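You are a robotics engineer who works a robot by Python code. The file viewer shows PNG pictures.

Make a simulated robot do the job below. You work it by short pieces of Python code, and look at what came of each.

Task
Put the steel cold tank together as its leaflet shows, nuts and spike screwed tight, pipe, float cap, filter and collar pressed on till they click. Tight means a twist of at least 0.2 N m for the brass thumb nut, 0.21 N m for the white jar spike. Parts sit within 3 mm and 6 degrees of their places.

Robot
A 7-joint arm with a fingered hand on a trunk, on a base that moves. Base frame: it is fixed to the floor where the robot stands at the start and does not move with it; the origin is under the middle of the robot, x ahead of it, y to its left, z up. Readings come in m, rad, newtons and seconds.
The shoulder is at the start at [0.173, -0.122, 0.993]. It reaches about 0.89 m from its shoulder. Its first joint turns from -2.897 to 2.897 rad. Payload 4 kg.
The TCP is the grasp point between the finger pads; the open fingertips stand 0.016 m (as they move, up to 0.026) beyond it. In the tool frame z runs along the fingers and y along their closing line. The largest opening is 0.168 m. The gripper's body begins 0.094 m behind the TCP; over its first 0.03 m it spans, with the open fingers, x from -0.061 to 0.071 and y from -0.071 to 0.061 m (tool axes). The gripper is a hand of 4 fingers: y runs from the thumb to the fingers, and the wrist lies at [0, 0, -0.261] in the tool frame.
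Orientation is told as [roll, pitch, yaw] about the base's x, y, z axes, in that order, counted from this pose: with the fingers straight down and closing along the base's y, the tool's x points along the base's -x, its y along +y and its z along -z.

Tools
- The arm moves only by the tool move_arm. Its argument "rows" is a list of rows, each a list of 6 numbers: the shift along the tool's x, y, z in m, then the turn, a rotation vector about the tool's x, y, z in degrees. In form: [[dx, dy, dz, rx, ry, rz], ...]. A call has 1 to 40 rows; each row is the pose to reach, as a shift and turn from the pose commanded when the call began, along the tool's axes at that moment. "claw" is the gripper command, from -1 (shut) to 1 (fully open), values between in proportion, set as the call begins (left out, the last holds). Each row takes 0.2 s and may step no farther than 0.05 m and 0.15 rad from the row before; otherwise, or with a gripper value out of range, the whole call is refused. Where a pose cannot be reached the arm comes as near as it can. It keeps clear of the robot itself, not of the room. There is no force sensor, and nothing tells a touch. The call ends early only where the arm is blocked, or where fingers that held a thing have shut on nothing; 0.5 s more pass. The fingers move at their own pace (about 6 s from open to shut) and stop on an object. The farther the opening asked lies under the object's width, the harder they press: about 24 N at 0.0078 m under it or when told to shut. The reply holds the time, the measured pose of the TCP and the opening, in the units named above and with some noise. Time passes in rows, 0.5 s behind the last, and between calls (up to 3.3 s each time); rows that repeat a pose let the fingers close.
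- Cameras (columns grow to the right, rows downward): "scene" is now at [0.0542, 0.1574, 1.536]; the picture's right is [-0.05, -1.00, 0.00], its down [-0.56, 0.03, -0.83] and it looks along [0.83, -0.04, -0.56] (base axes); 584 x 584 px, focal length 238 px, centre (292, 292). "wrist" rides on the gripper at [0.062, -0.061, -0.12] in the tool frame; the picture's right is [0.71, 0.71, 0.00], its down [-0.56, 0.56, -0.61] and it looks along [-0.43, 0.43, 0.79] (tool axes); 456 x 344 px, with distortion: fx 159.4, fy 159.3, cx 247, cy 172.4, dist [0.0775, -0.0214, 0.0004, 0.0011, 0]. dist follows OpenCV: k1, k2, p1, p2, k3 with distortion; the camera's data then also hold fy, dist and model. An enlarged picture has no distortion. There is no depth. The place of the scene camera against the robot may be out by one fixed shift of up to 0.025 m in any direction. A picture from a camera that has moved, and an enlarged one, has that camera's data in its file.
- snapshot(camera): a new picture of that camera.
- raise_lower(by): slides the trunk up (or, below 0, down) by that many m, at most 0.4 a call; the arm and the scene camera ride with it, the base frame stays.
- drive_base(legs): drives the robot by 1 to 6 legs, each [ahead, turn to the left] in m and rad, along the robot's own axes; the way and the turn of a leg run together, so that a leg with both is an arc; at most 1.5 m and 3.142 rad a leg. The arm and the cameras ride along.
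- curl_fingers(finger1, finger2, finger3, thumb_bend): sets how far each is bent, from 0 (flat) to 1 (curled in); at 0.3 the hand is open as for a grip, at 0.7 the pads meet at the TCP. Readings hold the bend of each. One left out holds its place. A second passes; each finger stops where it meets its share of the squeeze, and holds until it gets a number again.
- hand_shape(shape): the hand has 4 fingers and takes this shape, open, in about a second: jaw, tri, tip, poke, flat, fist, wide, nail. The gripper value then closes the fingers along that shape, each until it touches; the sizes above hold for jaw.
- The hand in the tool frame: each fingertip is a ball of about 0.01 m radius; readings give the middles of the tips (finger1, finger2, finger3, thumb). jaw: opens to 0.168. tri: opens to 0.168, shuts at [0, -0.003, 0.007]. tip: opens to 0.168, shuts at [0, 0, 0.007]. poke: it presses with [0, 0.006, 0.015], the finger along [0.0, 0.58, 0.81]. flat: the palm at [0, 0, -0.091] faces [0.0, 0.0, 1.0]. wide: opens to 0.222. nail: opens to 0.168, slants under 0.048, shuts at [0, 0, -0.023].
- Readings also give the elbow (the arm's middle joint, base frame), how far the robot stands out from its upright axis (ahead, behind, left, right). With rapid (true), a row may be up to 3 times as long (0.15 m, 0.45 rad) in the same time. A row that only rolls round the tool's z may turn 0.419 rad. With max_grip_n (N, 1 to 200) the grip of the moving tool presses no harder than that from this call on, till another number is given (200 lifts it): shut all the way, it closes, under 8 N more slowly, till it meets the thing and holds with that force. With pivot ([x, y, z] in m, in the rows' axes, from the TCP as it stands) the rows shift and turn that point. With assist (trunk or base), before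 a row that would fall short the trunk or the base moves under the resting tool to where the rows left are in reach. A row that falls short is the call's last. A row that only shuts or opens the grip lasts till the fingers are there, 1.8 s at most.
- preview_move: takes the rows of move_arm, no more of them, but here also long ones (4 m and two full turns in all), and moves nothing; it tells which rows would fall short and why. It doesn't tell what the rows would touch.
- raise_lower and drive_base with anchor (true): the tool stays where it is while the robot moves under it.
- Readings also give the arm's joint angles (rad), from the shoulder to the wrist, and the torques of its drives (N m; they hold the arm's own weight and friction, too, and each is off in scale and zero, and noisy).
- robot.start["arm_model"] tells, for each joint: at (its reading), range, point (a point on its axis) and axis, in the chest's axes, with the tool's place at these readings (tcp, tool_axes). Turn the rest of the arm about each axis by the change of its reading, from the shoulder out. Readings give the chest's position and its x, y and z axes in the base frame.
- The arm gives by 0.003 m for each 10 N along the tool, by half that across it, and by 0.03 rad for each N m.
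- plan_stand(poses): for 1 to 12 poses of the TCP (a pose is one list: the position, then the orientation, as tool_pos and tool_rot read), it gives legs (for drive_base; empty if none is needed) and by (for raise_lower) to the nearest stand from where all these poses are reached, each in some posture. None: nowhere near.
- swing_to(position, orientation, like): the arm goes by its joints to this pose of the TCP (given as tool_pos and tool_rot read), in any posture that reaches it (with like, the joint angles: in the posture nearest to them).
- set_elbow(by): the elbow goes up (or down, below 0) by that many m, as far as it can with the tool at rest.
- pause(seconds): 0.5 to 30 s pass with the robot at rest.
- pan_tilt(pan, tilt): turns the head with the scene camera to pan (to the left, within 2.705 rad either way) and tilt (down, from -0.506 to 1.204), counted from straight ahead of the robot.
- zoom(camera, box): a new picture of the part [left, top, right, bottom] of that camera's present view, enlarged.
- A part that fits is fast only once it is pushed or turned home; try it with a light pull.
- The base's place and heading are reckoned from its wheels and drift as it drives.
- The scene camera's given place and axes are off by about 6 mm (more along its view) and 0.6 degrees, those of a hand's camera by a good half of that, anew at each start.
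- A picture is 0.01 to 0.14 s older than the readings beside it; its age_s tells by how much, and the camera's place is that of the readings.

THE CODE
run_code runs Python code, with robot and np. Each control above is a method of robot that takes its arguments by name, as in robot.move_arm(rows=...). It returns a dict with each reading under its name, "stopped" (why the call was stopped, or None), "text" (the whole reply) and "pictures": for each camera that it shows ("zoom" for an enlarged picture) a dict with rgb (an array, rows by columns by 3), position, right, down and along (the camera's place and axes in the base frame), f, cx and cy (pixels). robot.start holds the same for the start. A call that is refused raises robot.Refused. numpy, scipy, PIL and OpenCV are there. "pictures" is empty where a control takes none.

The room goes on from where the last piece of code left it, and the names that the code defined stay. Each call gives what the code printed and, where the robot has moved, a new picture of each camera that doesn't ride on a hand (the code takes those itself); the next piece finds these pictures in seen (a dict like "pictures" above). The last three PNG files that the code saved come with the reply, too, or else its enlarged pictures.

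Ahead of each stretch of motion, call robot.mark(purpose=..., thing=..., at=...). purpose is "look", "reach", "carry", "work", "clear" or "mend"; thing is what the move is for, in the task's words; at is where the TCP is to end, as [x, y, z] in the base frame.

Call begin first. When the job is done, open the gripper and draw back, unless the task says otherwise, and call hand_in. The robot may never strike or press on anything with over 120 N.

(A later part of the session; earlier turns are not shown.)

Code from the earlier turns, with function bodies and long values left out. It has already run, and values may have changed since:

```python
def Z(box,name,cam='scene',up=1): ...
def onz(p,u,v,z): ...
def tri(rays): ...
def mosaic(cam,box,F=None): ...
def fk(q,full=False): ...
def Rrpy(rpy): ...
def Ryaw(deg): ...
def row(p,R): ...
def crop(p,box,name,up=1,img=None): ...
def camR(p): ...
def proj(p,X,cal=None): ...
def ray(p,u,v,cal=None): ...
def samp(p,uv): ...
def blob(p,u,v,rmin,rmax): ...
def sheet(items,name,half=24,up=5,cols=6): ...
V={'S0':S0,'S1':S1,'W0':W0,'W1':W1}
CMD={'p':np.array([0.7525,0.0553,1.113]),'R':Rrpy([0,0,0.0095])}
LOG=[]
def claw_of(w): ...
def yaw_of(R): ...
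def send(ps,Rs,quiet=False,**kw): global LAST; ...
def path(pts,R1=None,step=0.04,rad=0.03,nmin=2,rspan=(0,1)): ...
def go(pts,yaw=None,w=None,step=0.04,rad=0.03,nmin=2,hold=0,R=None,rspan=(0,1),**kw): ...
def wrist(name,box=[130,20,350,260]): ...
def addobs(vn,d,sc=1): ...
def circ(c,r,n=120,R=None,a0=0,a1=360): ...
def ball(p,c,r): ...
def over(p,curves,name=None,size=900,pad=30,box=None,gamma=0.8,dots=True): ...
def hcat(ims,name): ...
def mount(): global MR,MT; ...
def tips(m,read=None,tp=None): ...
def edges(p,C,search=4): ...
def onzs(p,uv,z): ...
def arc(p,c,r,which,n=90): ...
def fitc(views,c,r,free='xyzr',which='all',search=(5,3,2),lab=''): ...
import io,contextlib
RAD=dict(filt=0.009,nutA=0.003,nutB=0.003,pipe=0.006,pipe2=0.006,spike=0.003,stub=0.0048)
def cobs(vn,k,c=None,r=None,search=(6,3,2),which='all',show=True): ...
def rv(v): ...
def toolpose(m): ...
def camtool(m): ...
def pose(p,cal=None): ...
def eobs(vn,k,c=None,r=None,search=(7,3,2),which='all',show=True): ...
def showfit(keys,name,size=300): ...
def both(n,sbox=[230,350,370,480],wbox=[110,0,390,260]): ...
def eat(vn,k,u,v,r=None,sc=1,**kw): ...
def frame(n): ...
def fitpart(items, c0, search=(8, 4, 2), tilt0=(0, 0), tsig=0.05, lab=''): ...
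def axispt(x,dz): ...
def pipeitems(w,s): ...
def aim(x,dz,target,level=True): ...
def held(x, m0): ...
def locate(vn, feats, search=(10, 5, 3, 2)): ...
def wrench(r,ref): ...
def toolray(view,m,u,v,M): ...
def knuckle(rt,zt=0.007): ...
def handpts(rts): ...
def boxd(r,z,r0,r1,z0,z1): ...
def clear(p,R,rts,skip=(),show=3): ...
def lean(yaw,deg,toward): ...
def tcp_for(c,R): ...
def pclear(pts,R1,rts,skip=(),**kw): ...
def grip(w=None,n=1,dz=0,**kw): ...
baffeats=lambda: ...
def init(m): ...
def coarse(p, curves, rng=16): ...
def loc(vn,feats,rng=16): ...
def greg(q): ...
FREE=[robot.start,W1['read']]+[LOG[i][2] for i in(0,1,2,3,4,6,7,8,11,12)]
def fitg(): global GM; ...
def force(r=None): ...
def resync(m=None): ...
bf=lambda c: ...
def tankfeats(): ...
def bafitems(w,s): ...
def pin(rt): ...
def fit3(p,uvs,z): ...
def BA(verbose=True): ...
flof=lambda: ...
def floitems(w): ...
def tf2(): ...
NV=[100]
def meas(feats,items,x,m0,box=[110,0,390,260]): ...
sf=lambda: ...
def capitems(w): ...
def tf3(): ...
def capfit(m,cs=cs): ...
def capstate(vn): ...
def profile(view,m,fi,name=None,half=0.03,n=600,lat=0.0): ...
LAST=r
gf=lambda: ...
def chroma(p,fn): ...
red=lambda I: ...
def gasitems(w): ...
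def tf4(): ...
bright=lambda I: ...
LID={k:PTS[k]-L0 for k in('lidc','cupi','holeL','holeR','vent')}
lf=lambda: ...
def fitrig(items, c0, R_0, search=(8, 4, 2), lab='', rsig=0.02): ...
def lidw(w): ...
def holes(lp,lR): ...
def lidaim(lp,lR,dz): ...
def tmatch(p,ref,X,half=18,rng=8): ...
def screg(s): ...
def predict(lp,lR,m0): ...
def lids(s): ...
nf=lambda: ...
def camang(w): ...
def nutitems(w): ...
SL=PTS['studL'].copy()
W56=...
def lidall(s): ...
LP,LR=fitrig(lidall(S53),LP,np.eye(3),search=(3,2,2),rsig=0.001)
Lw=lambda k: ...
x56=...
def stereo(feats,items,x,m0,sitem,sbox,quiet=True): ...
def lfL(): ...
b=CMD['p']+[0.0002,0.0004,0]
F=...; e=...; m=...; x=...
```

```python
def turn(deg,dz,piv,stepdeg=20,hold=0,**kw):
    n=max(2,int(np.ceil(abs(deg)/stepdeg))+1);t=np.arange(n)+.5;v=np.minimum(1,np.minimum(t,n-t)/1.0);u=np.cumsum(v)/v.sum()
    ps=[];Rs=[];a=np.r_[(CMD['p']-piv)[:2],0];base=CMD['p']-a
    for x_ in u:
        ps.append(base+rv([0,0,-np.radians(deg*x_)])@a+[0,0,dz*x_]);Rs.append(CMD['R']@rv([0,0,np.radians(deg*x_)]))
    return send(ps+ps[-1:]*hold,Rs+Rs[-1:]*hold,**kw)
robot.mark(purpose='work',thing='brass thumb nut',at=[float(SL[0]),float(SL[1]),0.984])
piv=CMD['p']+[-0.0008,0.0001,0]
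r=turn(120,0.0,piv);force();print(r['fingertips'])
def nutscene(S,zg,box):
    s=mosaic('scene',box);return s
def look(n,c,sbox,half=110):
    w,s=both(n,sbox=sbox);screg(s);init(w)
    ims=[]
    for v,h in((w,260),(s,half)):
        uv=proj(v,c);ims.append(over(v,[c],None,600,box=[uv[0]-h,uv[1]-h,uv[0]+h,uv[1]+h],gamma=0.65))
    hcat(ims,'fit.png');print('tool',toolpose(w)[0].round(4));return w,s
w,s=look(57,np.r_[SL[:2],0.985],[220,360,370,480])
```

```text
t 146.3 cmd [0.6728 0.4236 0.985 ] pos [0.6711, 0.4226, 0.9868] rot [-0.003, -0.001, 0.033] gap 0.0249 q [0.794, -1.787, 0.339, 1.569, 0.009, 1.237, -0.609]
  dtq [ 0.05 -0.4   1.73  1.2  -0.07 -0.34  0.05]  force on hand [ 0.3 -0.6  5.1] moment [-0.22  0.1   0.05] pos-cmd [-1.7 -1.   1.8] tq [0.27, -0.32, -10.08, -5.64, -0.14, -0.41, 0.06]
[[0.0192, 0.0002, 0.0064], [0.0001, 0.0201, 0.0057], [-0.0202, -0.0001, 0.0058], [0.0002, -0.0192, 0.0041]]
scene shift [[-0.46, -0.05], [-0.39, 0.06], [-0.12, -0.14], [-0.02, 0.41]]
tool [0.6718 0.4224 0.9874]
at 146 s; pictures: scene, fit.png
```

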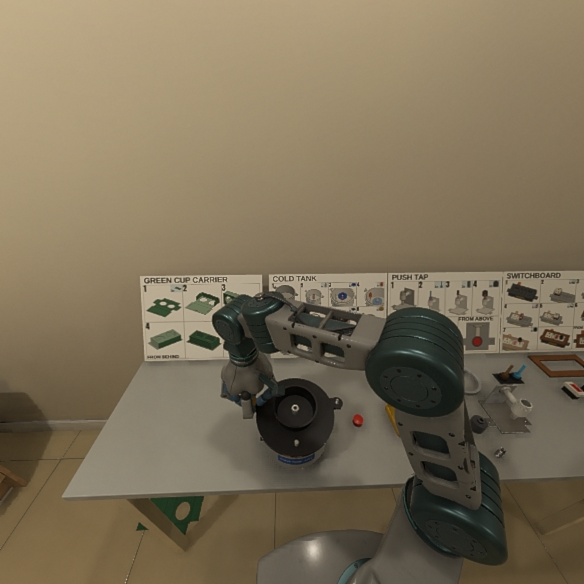

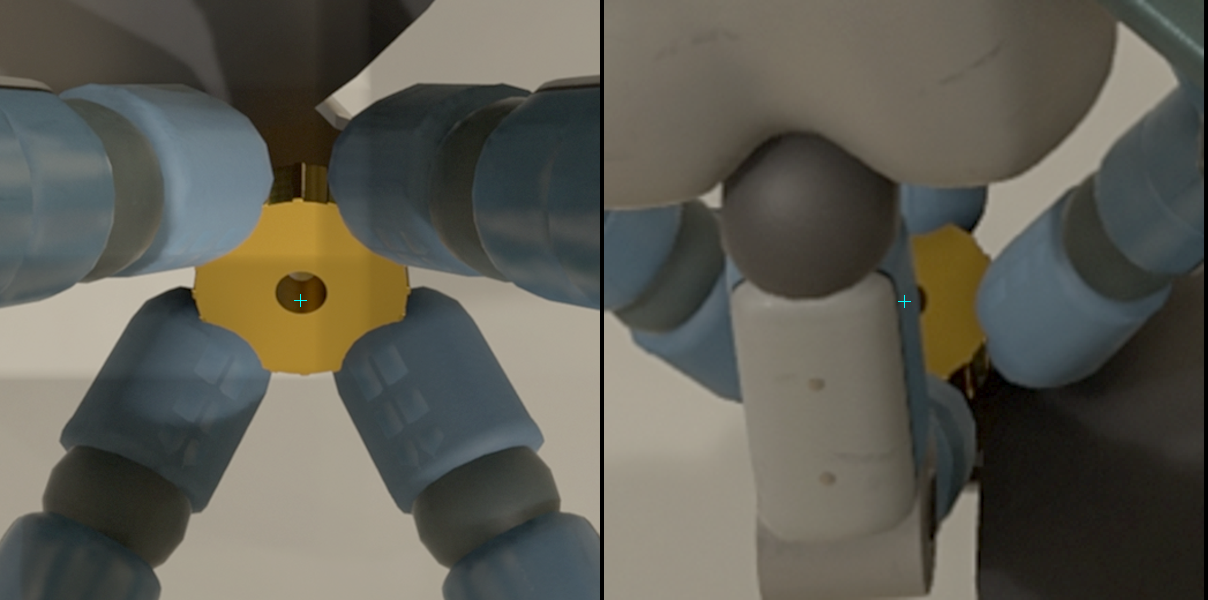

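```python
def nutdepth(w,show=None):
    t=toolpose(w)[0];c=t+[0,0,-0.0023]
    with contextlib.redirect_stdout(io.StringIO()):
        sh=coarse(w,[circ(c,0.00335,40)],20);o,d=ray(w,*(proj(w,c)+sh));c=o+d*np.dot(c-o,d)
        h=fitc([w],c,0.00335,'xyr',search=(3,2))
    a=camang(w)+180;ds=np.arange(-0.001,0.0075,0.00005);sc=[]
    for dz in ds:
        C=circ(h[:3]-[0,0,dz],0.002,9,None,a-30,a+30);uv=proj(w,C)
        sc.append((samp(w,uv-[0,1.]).sum(-1)-samp(w,uv+[0,1.]).sum(-1)).mean())
    sc=np.array(sc);ok=(ds<0.0068)&(ds>-0.0005);dz=ds[ok][sc[ok].argmax()]
    print('stud tip below nut top: %.2f mm'%(dz*1000),'score %.0f'%sc[ok].max())
    return over(w,[circ(h[:3],h[3],40),circ(h[:3]-[0,0,dz],0.002,30)],None,300,pad=10,gamma=0.5)
hcat([nutdepth(v) for v in(V['W113'],V['W114'],w)],'fit.png')
```

```text
stud tip below nut top: 6.75 mm score 42
stud tip below nut top: 6.75 mm score 42
stud tip below nut top: 5.55 mm score 56
at 146 s; pictures: fit.png
```

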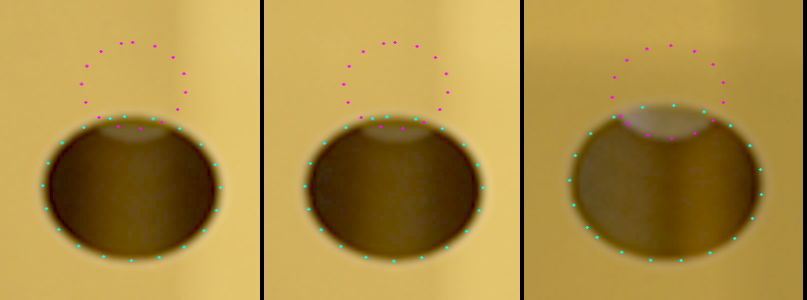

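```python
def nutdepth(w,show=None):
    t=toolpose(w)[0];c=t+[0,0,-0.0023]
    with contextlib.redirect_stdout(io.StringIO()):
        sh=coarse(w,[circ(c,0.00335,40)],20);o,d=ray(w,*(proj(w,c)+sh));c=o+d*np.dot(c-o,d)
        h=fitc([w],c,0.00335,'xyr',search=(3,2))
    a=camang(w)+180;ds=np.arange(0.0005,0.0064,0.00005);sc=[]
    for dz in ds:
        C=circ(h[:3]-[0,0,dz],0.002,9,None,a-30,a+30);uv=proj(w,C)
        sc.append((samp(w,uv-[0,1.])[:,2]-samp(w,uv+[0,1.])[:,2]).mean())
    sc=np.array(sc);dz=ds[sc.argmax()]
    print('stud tip below nut top: %.2f mm'%(dz*1000),'score %.0f'%sc.max())
    return over(w,[circ(h[:3],h[3],40),circ(h[:3]-[0,0,dz],0.002,30)],None,400,pad=70,gamma=0.5)
r=turn(198,-0.0006,piv);force();print(r['text'].split('\n')[10:12])
w,s=look(58,np.r_[SL[:2],0.984],[220,360,370,480])
hcat([nutdepth(v) for v in(V['W114'],V['W57'],w)],'z1.png')
print([clear(np.r_[SL[:2],0.9845],Ryaw(y),0.0245,skip=('studL','lid','lugL','gasket','wall','flange'),show=1) for y in range(0,90,10)])
```

```text
t 149.0 cmd [0.674  0.4247 0.9844] pos [0.6731, 0.4232, 0.986] rot [0.0, 0.003, 2.865] gap 0.025 q [0.932, -1.908, 0.429, 1.44, 0.007, 1.272, 2.827]
  dtq [-0.37  0.47  2.68  1.13  0.16 -0.78 -0.03]  force on hand [-2.6 -2.1  7. ] moment [ 0.09  0.03 -0.02] pos-cmd [-0.9 -1.5  1.6] tq [-0.15, 0.55, -10.11, -5.76, 0.09, -0.85, -0.02]
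["joints allow a turn about the tool's z of: [0.175, -5.76]", 'trunk travel left (down, up): [-0.557, 0.033]']
scene shift [[-0.15, -0.4], [-0.07, -0.28], [-0.48, -0.09], [-0.28, -0.2]]
tool [0.6732 0.4238 0.9859]
stud tip below nut top: 5.90 mm score 5
stud tip below nut top: 5.60 mm score 13
stud tip below nut top: 5.00 mm score 11
[{'cup': 5.2}, {'cup': 8.0}, {'cup': 12.5}, {'cup': 18.4}, {'cup': 16.8}, {'cup': 11.2}, {'cup': 7.1}, {'cup': 4.7}, {'cup': 4.0}]
at 149 s; pictures: scene, fit.png, z1.png
```

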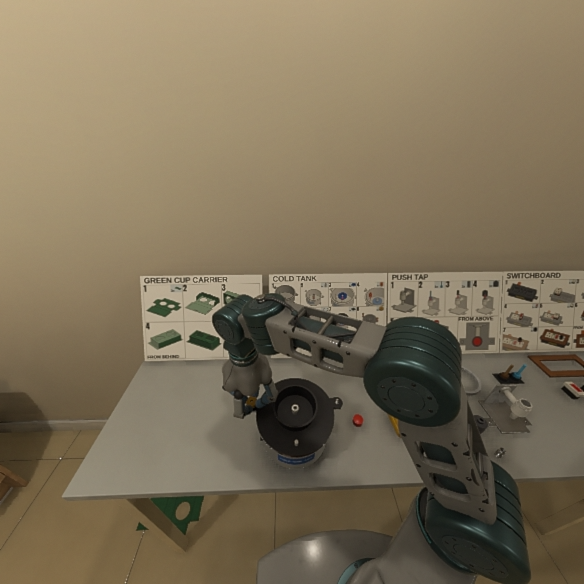

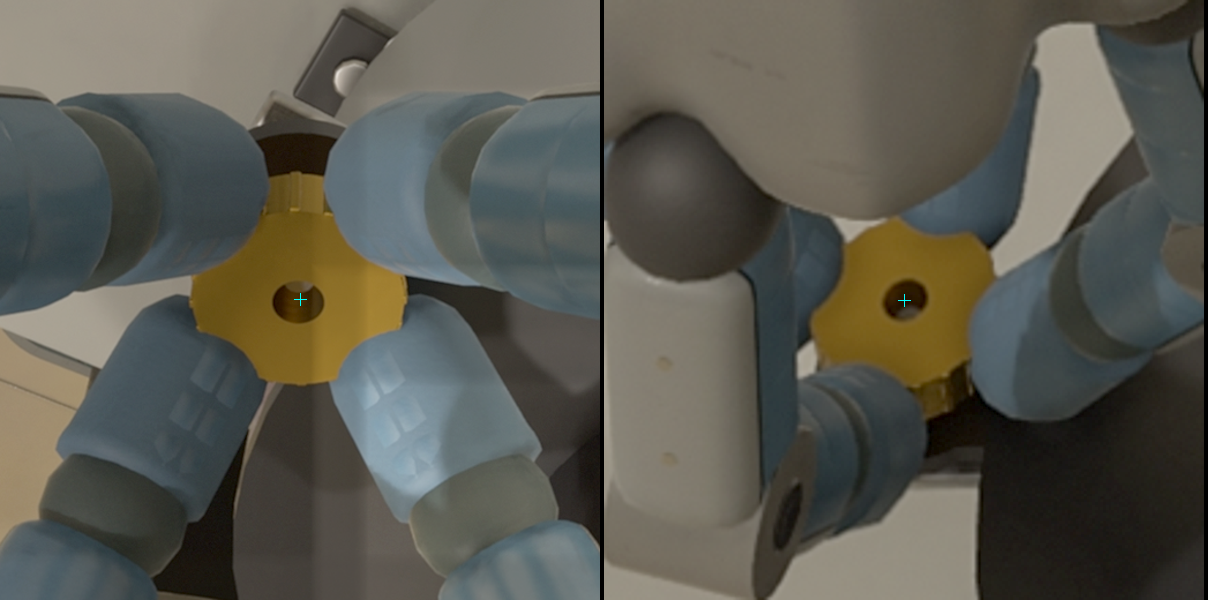

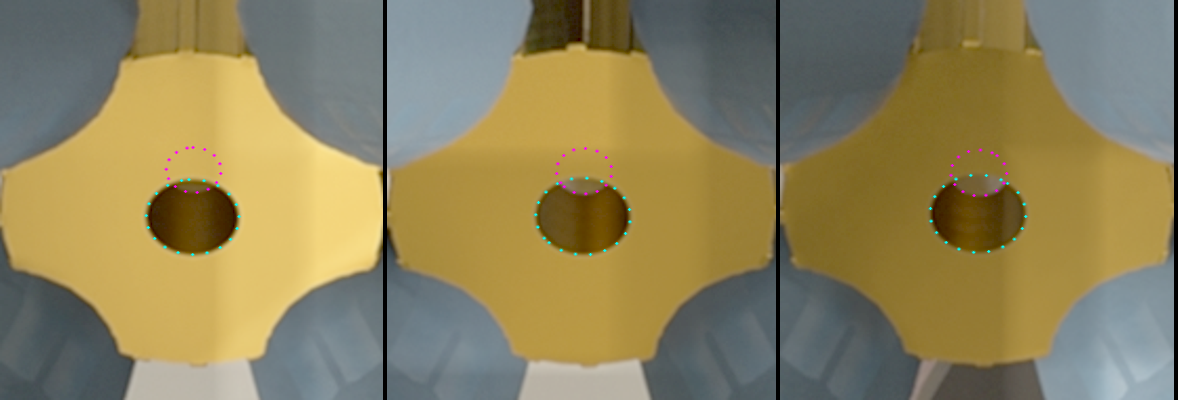

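```python
import inspect
robot.mark(purpose="work",thing="brass thumb nut (left)",at=[0.6735,0.4245,0.986])
grip(0.031,1,0.0024)
turn(-325,0,piv,stepdeg=23)
force();print()
w=wrist('W59');loc('W59',lfL());print(toolpose(w)[0])
nutdepth(w).save('a.png') if hasattr(nutdepth(w),'save') else None
```

```text
t 149.7 cmd [0.674  0.4247 0.9868] pos [0.6731, 0.4234, 0.986] rot [0.0, 0.003, 2.865] gap 0.029 q [0.93, -1.908, 0.428, 1.44, 0.01, 1.274, 2.827]
t 153.3 cmd [0.6741 0.4243 0.9868] pos [0.6728, 0.4234, 0.9858] rot [0.0, -0.001, 2.255] gap 0.0297 q [0.705, -1.698, 0.284, 1.644, -0.003, 1.211, -2.815]
  dtq [-0.29 -0.21  0.23 -0.11  0.07 -0.32  0.02]  force on hand [-0.5 -1.1  0.9] moment [0.07 0.12 0.03] pos-cmd [-1.3 -0.9 -1. ] tq [-0.07, -0.13, -10.97, -6.93, -0.01, -0.4, 0.03]

W59 d [ 0.64 -0.72  3.08  3.56 -0.4   0.55] [(30, 0.1), (9, 0.2), (12, 0.1), (50, 0.03)]
[0.67476225 0.42354477 0.98987645]
stud tip below nut top: 5.10 mm score 7
at 153 s; pictures: scene, 2254_zoom.png, 2255_zoom.png, 2256_zoom.png
```

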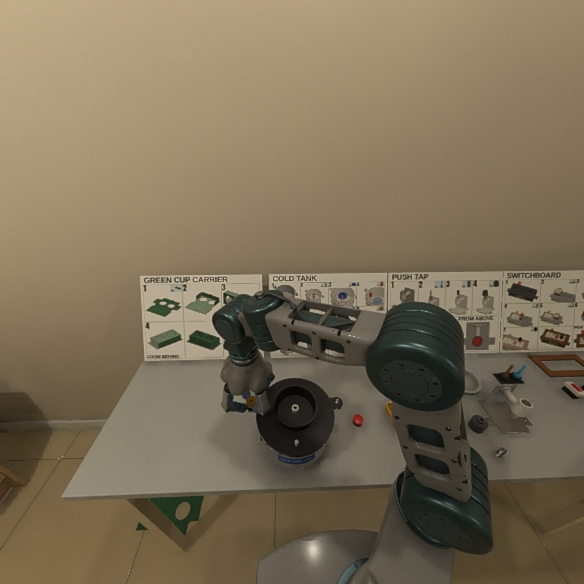

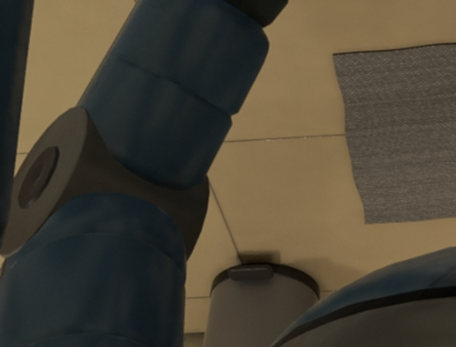

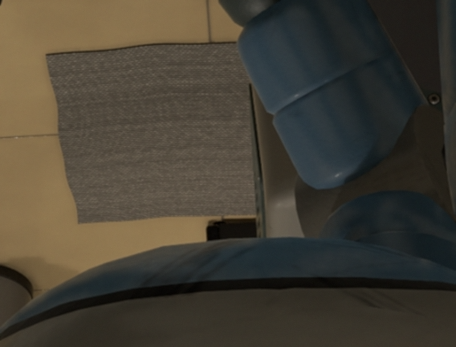

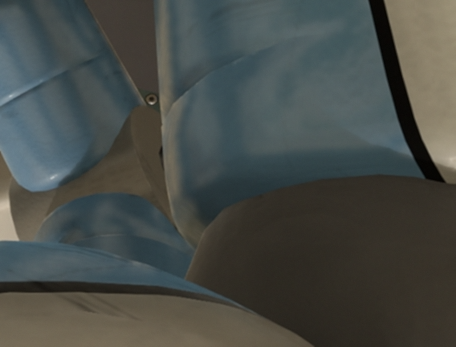

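```python
grip(None,1,0)
force();print()
turn(325,-0.001,piv,stepdeg=20)
force();print()
w=wrist('W60');init(w)
im=nutdepth(w);im.save('a.png')
```

```text
t 154.4 cmd [0.6741 0.4243 0.9868] pos [0.6709, 0.424, 0.9841] rot [0.001, -0.002, 2.25] gap 0.0253 q [0.705, -1.7, 0.286, 1.644, -0.003, 1.21, -2.812]
  dtq [ 0.53  0.56 -0.27 -0.29  0.27  0.2   0.  ]  force on hand [-1.1  1.  -1.3] moment [ 0.12 -0.03  0.  ] pos-cmd [-3.2 -0.3 -2.7] tq [0.75, 0.64, -11.49, -7.11, 0.19, 0.12, 0.01]

t 158.5 cmd [0.674  0.4247 0.9858] pos [0.6708, 0.4245, 0.9851] rot [0.004, 0.002, 2.861] gap 0.0256 q [0.934, -1.911, 0.433, 1.438, 0.002, 1.272, 2.838]
  dtq [-0.12  1.28 -1.01 -1.93  0.22 -0.54  0.03]  force on hand [-3.6 -1.9 -3. ] moment [ 0.21 -0.35  0.03] pos-cmd [-3.2 -0.2 -0.7] tq [0.1, 1.36, -13.84, -8.82, 0.15, -0.61, 0.04]

stud tip below nut top: 4.10 mm score 22
Traceback (most recent call last):
  File "code111", line 6, in <module>
    im=nutdepth(w);im.save('a.png')
                   ^^^^^^^
AttributeError: 'numpy.ndarray' object has no attribute 'save'. Did you mean: 'ravel'?
at 158 s; pictures: scene, 2277_zoom.png, 2278_zoom.png, 2279_zoom.png
```

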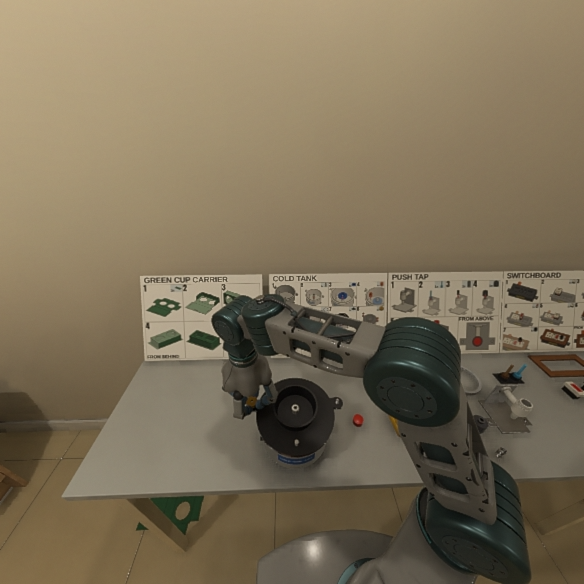

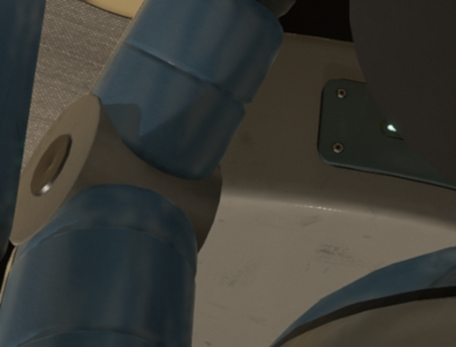

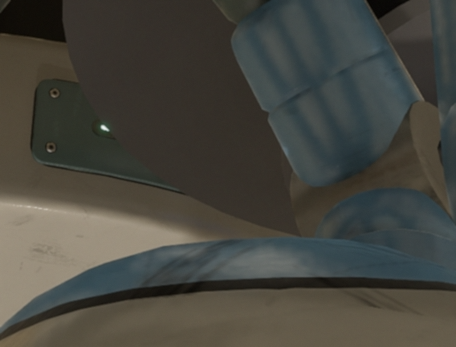

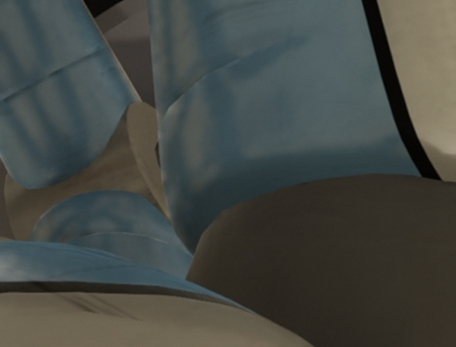

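```python
def lidcheck(n):
    s=mosaic('scene',[220,350,370,480]);V['S%s'%n]=s;screg(s);return s
s=lidcheck(60)
print(LP,LID)
hcat([im,over(s,[circ(Lw('lidc'),RAD['lidc'],30),circ(Lw('cupi'),RAD['cupi'],80),circ(Lw('holeR'),0.015,30),circ(LP,RAD['plate'],100)],None,600,pad=40,gamma=0.6)],'a.png')
```

```text
scene shift [[-0.13, -0.27], [-0.19, -0.24], [-0.13, -0.15], [0.21, 0.29]]
[0.65216918 0.3173615  0.96757298] {'lidc': array([0.        , 0.        , 0.01623548]), 'cupi': array([-0.00000401, -0.00001641,  0.0301783 ]), 'holeL': array([ 0.02080335,  0.10615038, -0.0000033 ]), 'holeR': array([ 0.01927256, -0.10640904, -0.00001636]), 'vent': array([-0.07312282,  0.00056849,  0.01049547])}
at 158 s; pictures: a.png
```

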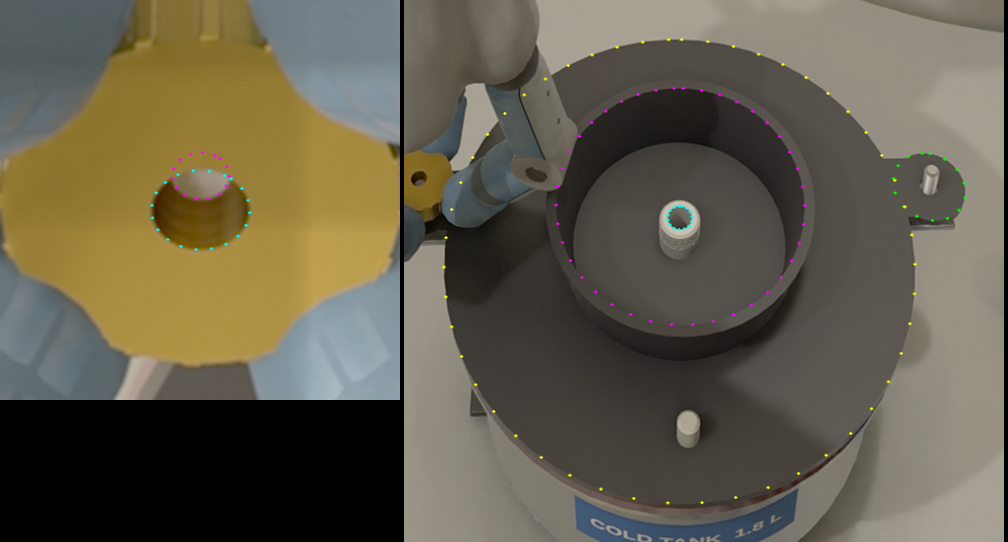

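```python
def j7(r=None):
    r=r or LAST;t=np.c_[greg(r['joint angles']),np.eye(7)]@GM;return float((r['joint torques']-t)[-1])
def stroke(deg=325,dz=-0.0009,N=8,wopen=0.031,up=0.0,back=None):
    grip(wopen,1,up,quiet=True)
    turn(-(back or deg),0,piv,stepdeg=23,quiet=True)
    grip(None,1,0,max_grip_n=N)
    r=turn(deg,dz,piv,stepdeg=22);force();return r
def nd():
    NV[0]+=1;w=wrist('W%d'%NV[0],[200,110,300,220]);init(w);return nutdepth(w)
print(proj(V['W60'],toolpose(V['W60'])[0]),V['W60']['f'],V['W60']['cx'],V['W60']['cy'])
stroke(dz=-0.0005,up=0.0005)
hcat([nd()],'a.png')
```

```text
[700.1197201  896.09476124] 1000.0 716.4637265936765 922.6468794470421
t 164.2 cmd [0.6741 0.4243 0.9863] pos [0.6722, 0.4244, 0.9866] rot [0.004, 0.0, 2.254] gap 0.0282 q [0.728, -1.723, 0.305, 1.618, 0.0, 1.222, -2.82]
t 168.0 cmd [0.674  0.4247 0.9858] pos [0.6715, 0.4256, 0.9852] rot [0.007, 0.0, 2.857] gap 0.0281 q [0.901, -1.881, 0.417, 1.463, 0.007, 1.267, 2.841]
  dtq [-0.98  0.65 -0.01 -1.7  -0.05 -1.03  0.04]  force on hand [-3.2 -4.3 -0.2] moment [ 0.16 -0.38  0.04] pos-cmd [-2.5  0.9 -0.6] tq [-0.76, 0.73, -12.66, -8.57, -0.12, -1.1, 0.05]
stud tip below nut top: 3.55 mm score 36
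at 168 s; pictures: scene, a.png
```

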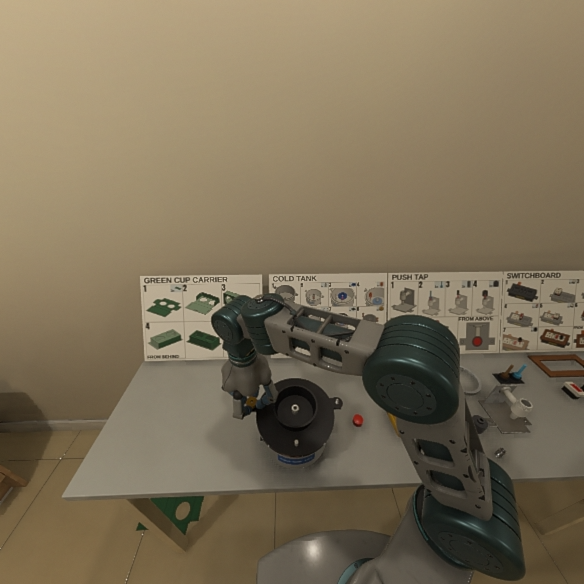

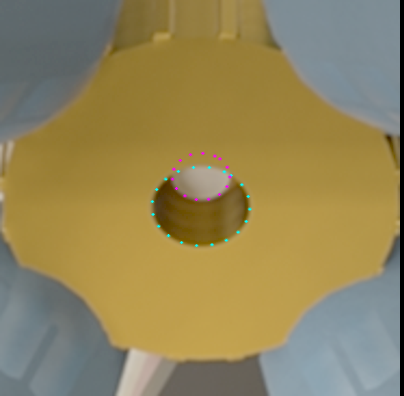

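```python
CMD0=CMD['p'].copy()
send([np.r_[piv[:2],0.9862]],[CMD['R']],claw=claw_of(0.031),quiet=True)
turn(-325,0,piv,stepdeg=23,quiet=True)
grip(None,1,0,max_grip_n=14);force();print()
i1=nd()
turn(20,0,piv,stepdeg=20);force();print()
i2=nd()
s=lidcheck(61)
uv=proj(s,SL)
hcat([i1,i2,over(s,[circ(np.r_[SL[:2],0.9676],0.0135,40),circ(np.r_[SL[:2],0.9816],0.0135,40)],None,500,pad=40,gamma=0.6)],'a.png')
```

```text
t 173.1 cmd [0.6733 0.4243 0.9862] pos [0.6727, 0.4243, 0.9864] rot [-0.001, 0.0, 2.253] gap 0.0288 q [0.738, -1.731, 0.305, 1.62, 0.0, 1.215, -2.82]
  dtq [-0.24  0.21  0.1  -0.46 -0.05  0.05 -0.01]  force on hand [-0.5 -0.7 -0.6] moment [ 0.16 -0.21 -0.01] pos-cmd [-0.6  0.   0.2] tq [-0.02, 0.29, -11.33, -7.28, -0.12, -0.03, 0.0]

stud tip below nut top: 5.50 mm score 19
t 174.0 cmd [0.6733 0.4243 0.9862] pos [0.6728, 0.4242, 0.9861] rot [0.001, 0.001, 1.902] gap 0.0286 q [0.733, -1.726, 0.304, 1.623, 0.0, 1.215, -2.47]
  dtq [-0.42  0.22  0.1  -0.39 -0.06 -0.04  0.05]  force on hand [-0.3 -1.1 -0.4] moment [ 0.14 -0.21  0.05] pos-cmd [-0.5 -0.1 -0.1] tq [-0.2, 0.3, -11.32, -7.21, -0.13, -0.11, 0.06]

stud tip below nut top: 5.50 mm score 30
scene shift [[-0.21, -0.24], [-0.09, -0.23], [0.27, -0.19], [0.15, -0.04]]
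at 174 s; pictures: scene, a.png
```

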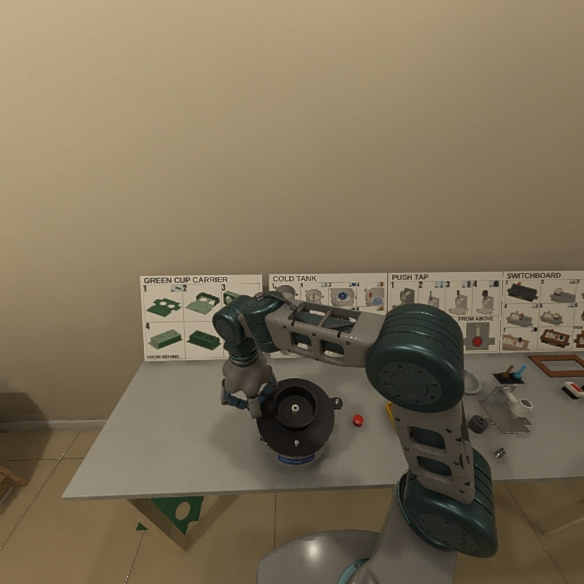

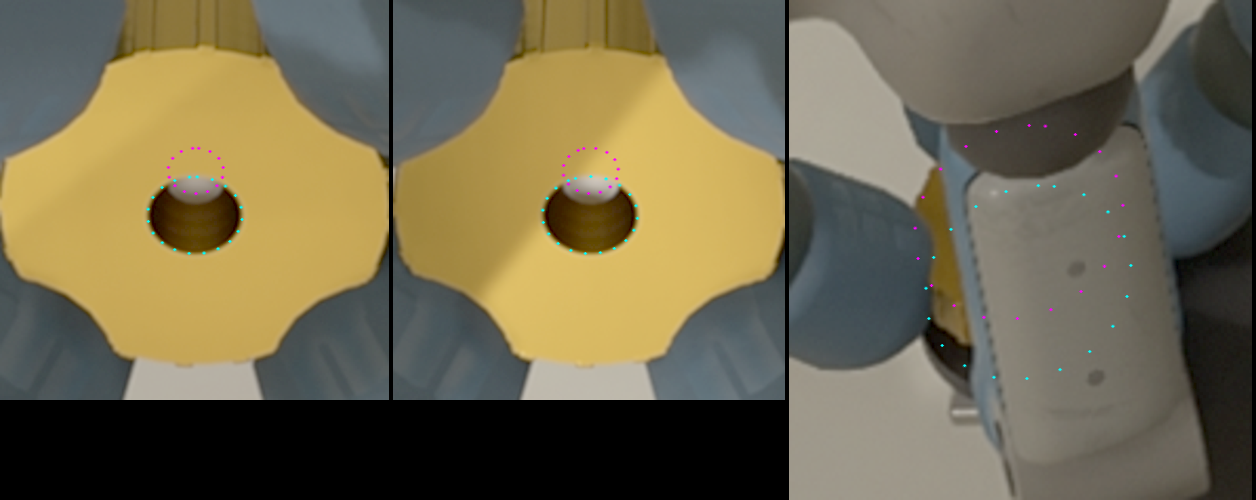

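```python
def nutdepth(w,ret=False):
    t=toolpose(w)[0];c=t+[0,0,-0.0023]
    with contextlib.redirect_stdout(io.StringIO()):
        sh=coarse(w,[circ(c,0.00335,40)],20);o,d=ray(w,*(proj(w,c)+sh));c=o+d*np.dot(c-o,d)
        h=fitc([w],c,0.00335,'xyr',search=(3,2))
    a=camang(w)+180;ds=np.arange(0.0005,0.0064,0.00005);sc=[]
    for dz in ds:
        C=circ(h[:3]-[0,0,dz],0.002,9,None,a-30,a+30);uv=proj(w,C);q=samp(w,uv).mean(0);sc.append(q[2]/q[0])
    sc=np.array(sc);lo,hi=sc.min(),sc[-8:].max();k=np.where(sc<(lo+hi)/2)[0].max();dz=ds[k]
    print('stud tip below nut top: %.2f mm'%(dz*1000),'lo hi %.2f %.2f r %.2f'%(lo,hi,h[3]*1000))
    return over(w,[circ(h[:3],h[3],40),circ(h[:3]-[0,0,dz],0.002,30)],None,300,pad=20,gamma=0.5)
print(NV)
hcat([nutdepth(V[k]) for k in ['W58','W59','W60','W115','W116','W117']],'a.png')
for l in LOG[-12:]: print(l[0].round(4),l[2]['time'],l[2]['finger_gap'],l[2]['joint angles'][-1])
```

```text
[117]
stud tip below nut top: 4.95 mm lo hi 0.00 0.31 r 3.34
stud tip below nut top: 5.00 mm lo hi 0.00 0.23 r 3.31
stud tip below nut top: 4.00 mm lo hi 0.01 0.61 r 3.38
stud tip below nut top: 3.45 mm lo hi 0.02 0.70 r 3.34
stud tip below nut top: 4.45 mm lo hi 0.00 0.74 r 3.32
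stud tip below nut top: 4.50 mm lo hi 0.00 0.81 r 3.34
[0.674  0.4247 0.9868] 149.7 0.029 2.827
[0.6741 0.4243 0.9868] 153.3 0.0297 -2.815
[0.6741 0.4243 0.9868] 154.4 0.0253 -2.812
[0.674  0.4247 0.9858] 158.5 0.0256 2.838
[0.674  0.4247 0.9863] 159.6 0.0304 2.833
[0.6741 0.4243 0.9863] 163.4 0.029 -2.822
[0.6741 0.4243 0.9863] 164.2 0.0282 -2.82
[0.674  0.4247 0.9858] 168.0 0.0281 2.841
[0.6733 0.4243 0.9862] 168.6 0.0295 2.84
[0.6733 0.4243 0.9862] 172.2 0.03 -2.824
[0.6733 0.4243 0.9862] 173.1 0.0288 -2.82
[0.6733 0.4243 0.9862] 174.0 0.0286 -2.47
at 174 s; pictures: a.png
```

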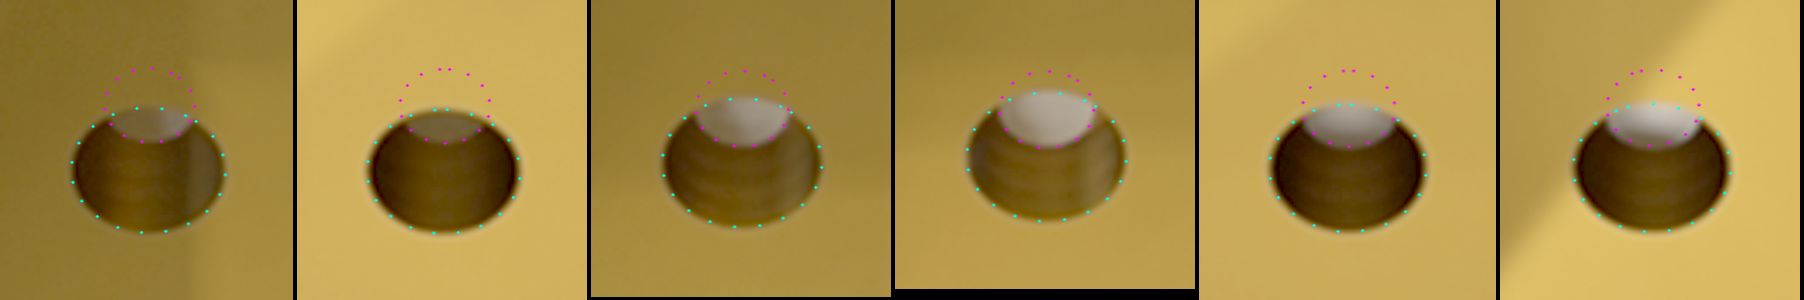

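```python
for rt in (0.0245,0.027,0.029):
    print(rt,[clear(np.r_[piv[:2],0.986],Ryaw(y),[rt]*4,skip=('studs','lid')) for y in (0,10,20,70,80)])
turn(305,-0.0004,piv,stepdeg=22);force();print()
hcat([nd()],'a.png')
```

```text
0.0245 [{'cup': 6.5, 'gasket': 7.1, 'lugL': 8.9}, {'gasket': 7.0, 'lugL': 8.9, 'wall': 9.1}, {'gasket': 7.0, 'lugL': 8.9, 'wall': 9.4}, {'cup': 6.1, 'gasket': 7.1, 'wall': 9.0}, {'cup': 5.4, 'gasket': 7.1, 'lugL': 9.0}]
0.027 [{'cup': 4.9, 'gasket': 7.5, 'wall': 9.0}, {'gasket': 7.1, 'cup': 7.9, 'wall': 9.0}, {'gasket': 7.0, 'wall': 9.1, 'lugL': 10.1}, {'cup': 4.5, 'gasket': 7.5, 'wall': 9.0}, {'cup': 3.8, 'gasket': 7.6, 'wall': 9.0}]
0.029 [{'cup': 3.8, 'gasket': 8.0, 'wall': 9.1}, {'cup': 6.8, 'gasket': 7.5, 'wall': 9.0}, {'gasket': 7.1, 'wall': 9.0, 'lugL': 11.3}, {'cup': 3.3, 'gasket': 8.1, 'wall': 9.1}, {'cup': 2.5, 'gasket': 8.3, 'wall': 9.2}]
t 177.6 cmd [0.6733 0.4243 0.9858] pos [0.6712, 0.4237, 0.9864] rot [0.002, -0.001, 2.865] gap 0.0293 q [0.925, -1.901, 0.426, 1.449, -0.003, 1.271, 2.836]
  dtq [-0.53  0.19 -1.17 -1.34  0.17 -0.11  0.06]  force on hand [-1.  -1.4 -3.4] moment [ 0.35 -0.03  0.07] pos-cmd [-2.1 -0.6  0.6] tq [-0.31, 0.27, -13.92, -8.22, 0.09, -0.18, 0.07]

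stud tip below nut top: 3.20 mm lo hi 0.02 0.71 r 3.35
at 178 s; pictures: scene, a.png
```

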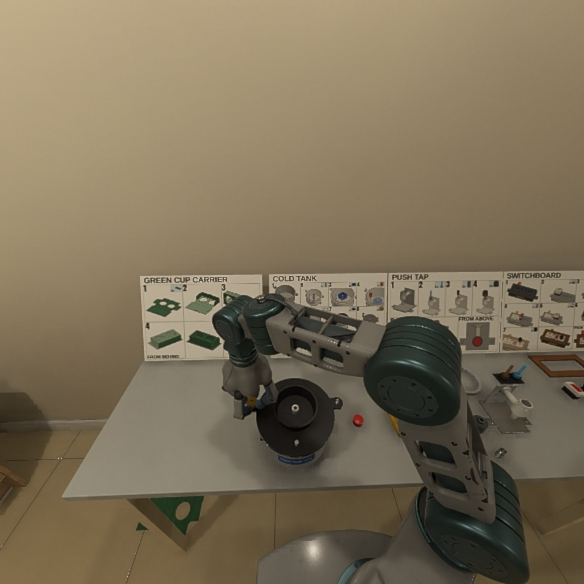

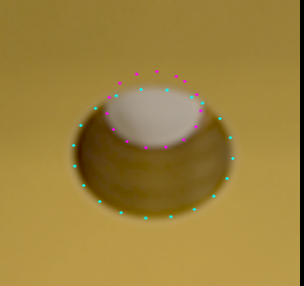

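```python
def stroke(deg=325,dz=0,N=10,wopen=0.037,up=0.0,back=325):
    grip(wopen,1,up,quiet=True)
    turn(-back,0,piv,stepdeg=23,quiet=True);print('open gap',LAST['finger_gap'])
    grip(None,1,0,max_grip_n=N)
    r=turn(deg,dz,piv,stepdeg=22);force();return r
stroke()
hcat([nd()],'a.png')
```

```text
open gap 0.0369
t 183.7 cmd [0.6733 0.4243 0.9858] pos [0.6721, 0.4231, 0.9862] rot [-0.001, 0.004, 2.248] gap 0.0232 q [0.763, -1.759, 0.323, 1.6, 0.01, 1.218, -2.822]
t 187.5 cmd [0.6733 0.4243 0.9858] pos [0.6723, 0.4231, 0.986] rot [0.0, 0.005, 2.861] gap 0.0228 q [0.937, -1.916, 0.429, 1.443, 0.014, 1.267, 2.826]
  dtq [-0.86  0.28 -1.15 -1.75 -0.1  -0.49  0.  ]  force on hand [-1.5 -2.7 -3.1] moment [ 0.17 -0.27 -0.  ] pos-cmd [-1.  -1.2  0.2] tq [-0.64, 0.36, -13.94, -8.64, -0.17, -0.57, 0.01]
stud tip below nut top: 2.20 mm lo hi 0.01 0.76 r 3.33
at 187 s; pictures: scene, a.png
```

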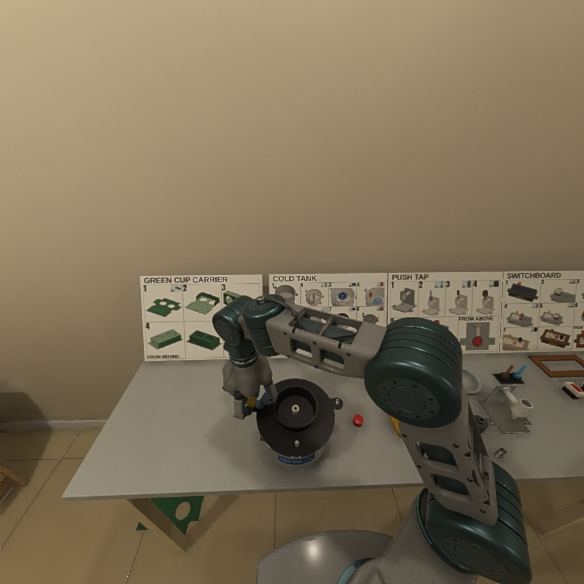

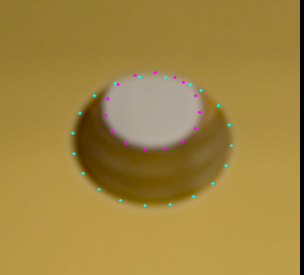

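```python
ims=[]
for k in ['W60','W115','W118','W119']:
    w=V[k];c=toolpose(w)[0]-[0,0,0.003];uv=proj(w,c);ims.append(over(w,[c],None,450,box=[uv[0]-170,uv[1]-170,uv[0]+170,uv[1]+170],gamma=0.6))
hcat(ims,'a.png')
print({k:v for k,v in LAST.items() if k not in('pictures','text')})
for l in LOG[-14:]: print(l[2]['time'],l[2]['finger_gap'],[l[2][k] for k in l[2] if 'bend' in k or 'tip' in k])
```

```text
{'stopped': None, 'time': 187.5, 'tool_pos': [0.6723, 0.4231, 0.986], 'tool_rot': [0.0, 0.005, 2.861], 'finger_gap': 0.0228, 'shape': 'jaw', 'bend': [0.65, 0.65, 0.65, 0.64], 'fingertips': [[0.0195, 0.0002, 0.0065], [0.0006, 0.02, 0.0058], [-0.0198, -0.0001, 0.0058], [-0.0002, -0.0193, 0.0067]], 'joint angles': [0.937, -1.916, 0.429, 1.443, 0.014, 1.267, 2.826], 'joint torques': [-0.64, 0.36, -13.94, -8.64, -0.17, -0.57, 0.01], 'elbow': [0.5116, 0.1865, 1.296], "joints allow a turn about the tool's z of": [0.175, -5.76], 'trunk travel left (down, up)': [-0.557, 0.033], 'robot x, y, heading': [0.2725, 0.2017, 0.011], 'stands out': [0.499, 0.262, 0.289, 0.267], 'chest position': [0.2753, 0.2019, 1.0726], 'chest axes': [[0.9999, 0.0103, -0.0001], [-0.0103, 0.9999, 0.0], [0.0001, 0.0, 1.0]], 'head pan, tilt': [-0.049, 0.59]}
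158.5 0.0256 [[0.65, 0.65, 0.66, 0.64], [[0.0196, 0.0008, 0.0051], [-0.0001, 0.0214, 0.005], [-0.0193, 0.0009, 0.006], [-0.0002, -0.0174, 0.0048]]]
159.6 0.0304 [[0.64, 0.63, 0.64, 0.63], [[0.023, 0.0008, 0.005], [0.0003, 0.0236, 0.006], [-0.0212, 0.0002, 0.0061], [0.0001, -0.0211, 0.0049]]]
163.4 0.029 [[0.64, 0.64, 0.65, 0.64], [[0.023, 0.0008, 0.005], [-0.0006, 0.0228, 0.0051], [-0.0207, 0.0004, 0.006], [0.0001, -0.0211, 0.0049]]]
164.2 0.0282 [[0.65, 0.64, 0.65, 0.64], [[0.0212, -0.0002, 0.0061], [-0.0006, 0.0218, 0.0046], [-0.0207, -0.0006, 0.005], [0.0001, -0.0204, 0.0055]]]
168.0 0.0281 [[0.65, 0.65, 0.65, 0.64], [[0.0209, 0.0, 0.0052], [-0.0006, 0.0218, 0.0046], [-0.0201, -0.0004, 0.0052], [-0.0003, -0.0192, 0.0056]]]
168.6 0.0295 [[0.64, 0.64, 0.64, 0.63], [[0.0219, -0.0005, 0.0057], [-0.0002, 0.0245, 0.0062], [-0.0221, 0.0, 0.0064], [-0.0007, -0.0213, 0.0043]]]
172.2 0.03 [[0.64, 0.64, 0.65, 0.63], [[0.0219, -0.0005, 0.0057], [-0.0003, 0.0234, 0.006], [-0.0216, -0.0005, 0.0049], [-0.0003, -0.0197, 0.0047]]]
173.1 0.0288 [[0.65, 0.65, 0.65, 0.64], [[0.02, 0.0001, 0.0049], [0.0, 0.0216, 0.0047], [-0.0199, -0.0002, 0.0048], [-0.0003, -0.0197, 0.0047]]]
174.0 0.0286 [[0.65, 0.65, 0.66, 0.64], [[0.02, 0.0001, 0.0049], [0.0001, 0.0197, 0.006], [-0.0199, -0.0002, 0.0048], [0.0001, -0.0189, 0.0053]]]
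177.6 0.0293 [[0.65, 0.65, 0.66, 0.63], [[0.02, 0.0001, 0.0049], [0.0003, 0.0214, 0.0058], [-0.0199, -0.0002, 0.0048], [0.0002, -0.0192, 0.0037]]]
178.7 0.036 [[0.62, 0.62, 0.62, 0.61], [[0.0252, -0.0006, 0.0058], [-0.0008, 0.026, 0.0058], [-0.0257, -0.0006, 0.0056], [0.0002, -0.0263, 0.0057]]]
182.4 0.0369 [[0.61, 0.61, 0.62, 0.61], [[0.0276, -0.0004, 0.0066], [-0.0004, 0.028, 0.0071], [-0.0279, 0.0002, 0.006], [0.0003, -0.0278, 0.006]]]
183.7 0.0232 [[0.65, 0.65, 0.65, 0.64], [[0.0195, 0.0002, 0.0065], [0.0003, 0.0197, 0.0067], [-0.0198, -0.0001, 0.0058], [-0.0002, -0.0193, 0.0067]]]
187.5 0.0228 [[0.65, 0.65, 0.65, 0.64], [[0.0195, 0.0002, 0.0065], [0.0006, 0.02, 0.0058], [-0.0198, -0.0001, 0.0058], [-0.0002, -0.0193, 0.0067]]]
at 187 s; pictures: a.png
```

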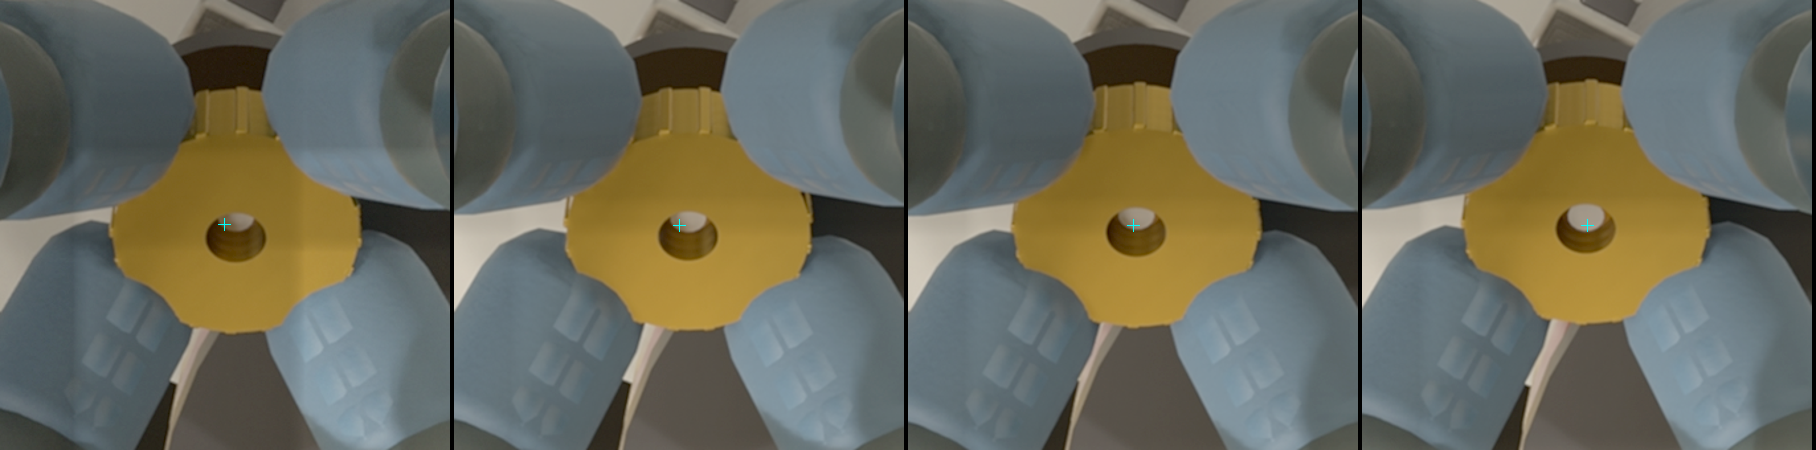

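```python
stroke(deg=100,N=10)
print('j7',j7())
tot=100
while abs(j7())<0.11 and tot<300:
    turn(100,0,piv,stepdeg=22);tot+=100;force();print(tot,'j7',j7())
hcat([nd()],'a.png')
```

```text
open gap 0.0374
t 193.6 cmd [0.6733 0.4243 0.9858] pos [0.6712, 0.4234, 0.9857] rot [0.001, 0.003, 2.248] gap 0.0238 q [0.702, -1.702, 0.288, 1.646, 0.007, 1.211, -2.815]
t 195.2 cmd [0.6733 0.4243 0.9858] pos [0.671, 0.4232, 0.9826] rot [-0.004, 0.007, 0.502] gap 0.0238 q [0.799, -1.789, 0.353, 1.557, 0.0, 1.239, -1.075]
  dtq [-1.08 -0.24  0.08 -1.34 -0.33 -0.51  0.06]  force on hand [-0.5 -3.6 -0.6] moment [ 0.13 -0.38  0.06] pos-cmd [-2.3 -1.1 -3.2] tq [-0.86, -0.16, -11.87, -8.17, -0.4, -0.57, 0.07]
j7 0.06399134024863447
t 196.9 cmd [0.6733 0.4243 0.9858] pos [0.6705, 0.4228, 0.9824] rot [0.0, -0.003, -1.24] gap 0.0236 q [0.845, -1.834, 0.372, 1.527, 0.012, 1.244, 0.66]
  dtq [-0.35 -0.18 -1.01 -1.01 -0.27 -0.25 -0.03]  force on hand [ 0.2 -1.1 -2.3] moment [-0.15 -0.17 -0.03] pos-cmd [-2.8 -1.5 -3.4] tq [-0.13, -0.1, -13.18, -7.86, -0.34, -0.32, -0.02]
200 j7 -0.02600620167142251
t 198.6 cmd [0.6733 0.4243 0.9858] pos [0.6712, 0.4236, 0.9828] rot [0.0, 0.0, -2.982] gap 0.0234 q [0.902, -1.881, 0.412, 1.47, 0.002, 1.26, 2.398]
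  dtq [-0.46  0.53 -0.61 -1.5   0.05 -0.34  0.02]  force on hand [-2.  -2.  -2.3] moment [ 0.25 -0.27  0.02] pos-cmd [-2.1 -0.7 -3. ] tq [-0.24, 0.61, -13.21, -8.38, -0.02, -0.41, 0.03]
300 j7 0.023993968836859263
stud tip below nut top: 1.60 mm lo hi 0.00 0.78 r 3.28
at 199 s; pictures: scene, a.png
```

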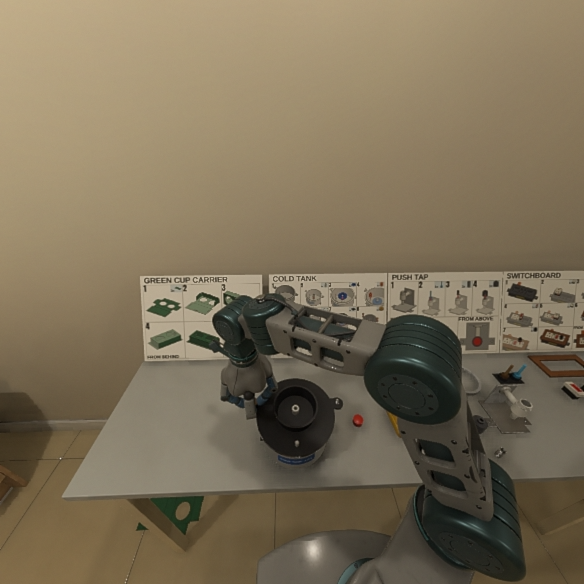

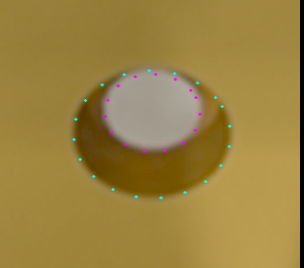

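```python
def nutim(w,h=150,size=500):
    c=toolpose(w)[0]-[0,0,0.003];uv=np.array([w['cx']-12,w['cy']-22]);return over(w,[c],None,size,box=[uv[0]-h,uv[1]-h,uv[0]+h,uv[1]+h],gamma=0.6)
def ribs(w,n=24,rr=0.0137,hr=0.00335):
    # world phase of the ribs (deg, mod 360/n)
    t=toolpose(w)[0];c=t+[0,0,-0.004]
    with contextlib.redirect_stdout(io.StringIO()):
        sh=coarse(w,[circ(c,hr,40)],20);o,d=ray(w,*(proj(w,c)+sh));c=o+d*np.dot(c-o,d);h=fitc([w],c,hr,'xyr',search=(3,2))
    a=camang(w);ang=np.arange(a-17,a+17,0.25);prof=0
    for dz in (0.002,0.003,0.004,0.005,0.006):
        P=h[:3]+np.c_[rr*np.cos(np.radians(ang)),rr*np.sin(np.radians(ang)),-dz+0*ang];prof=prof+samp(w,proj(w,P))[:,0]
    return ang-a,prof/5
wa=V['W%d'%NV[0]]
turn(22,0,piv,stepdeg=22);force();print('j7',j7())
i=nd();wb=V['W%d'%NV[0]]
hcat([nutim(wa),nutim(wb),i],'a.png')
```

```text
t 199.6 cmd [0.6733 0.4243 0.9858] pos [0.671, 0.4235, 0.9827] rot [0.004, -0.001, 2.921] gap 0.0235 q [0.904, -1.883, 0.414, 1.47, 0.003, 1.262, 2.777]
  dtq [-0.43  0.6   0.31 -0.46  0.31 -0.11  0.35]  force on hand [-0.9 -1.7 -0. ] moment [ 0.31 -0.19  0.35] pos-cmd [-2.3 -0.8 -3.1] tq [-0.21, 0.68, -12.31, -7.33, 0.24, -0.18, 0.36]
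j7 0.35399717905294437
stud tip below nut top: 1.55 mm lo hi 0.02 0.76 r 3.28
at 200 s; pictures: scene, a.png
```

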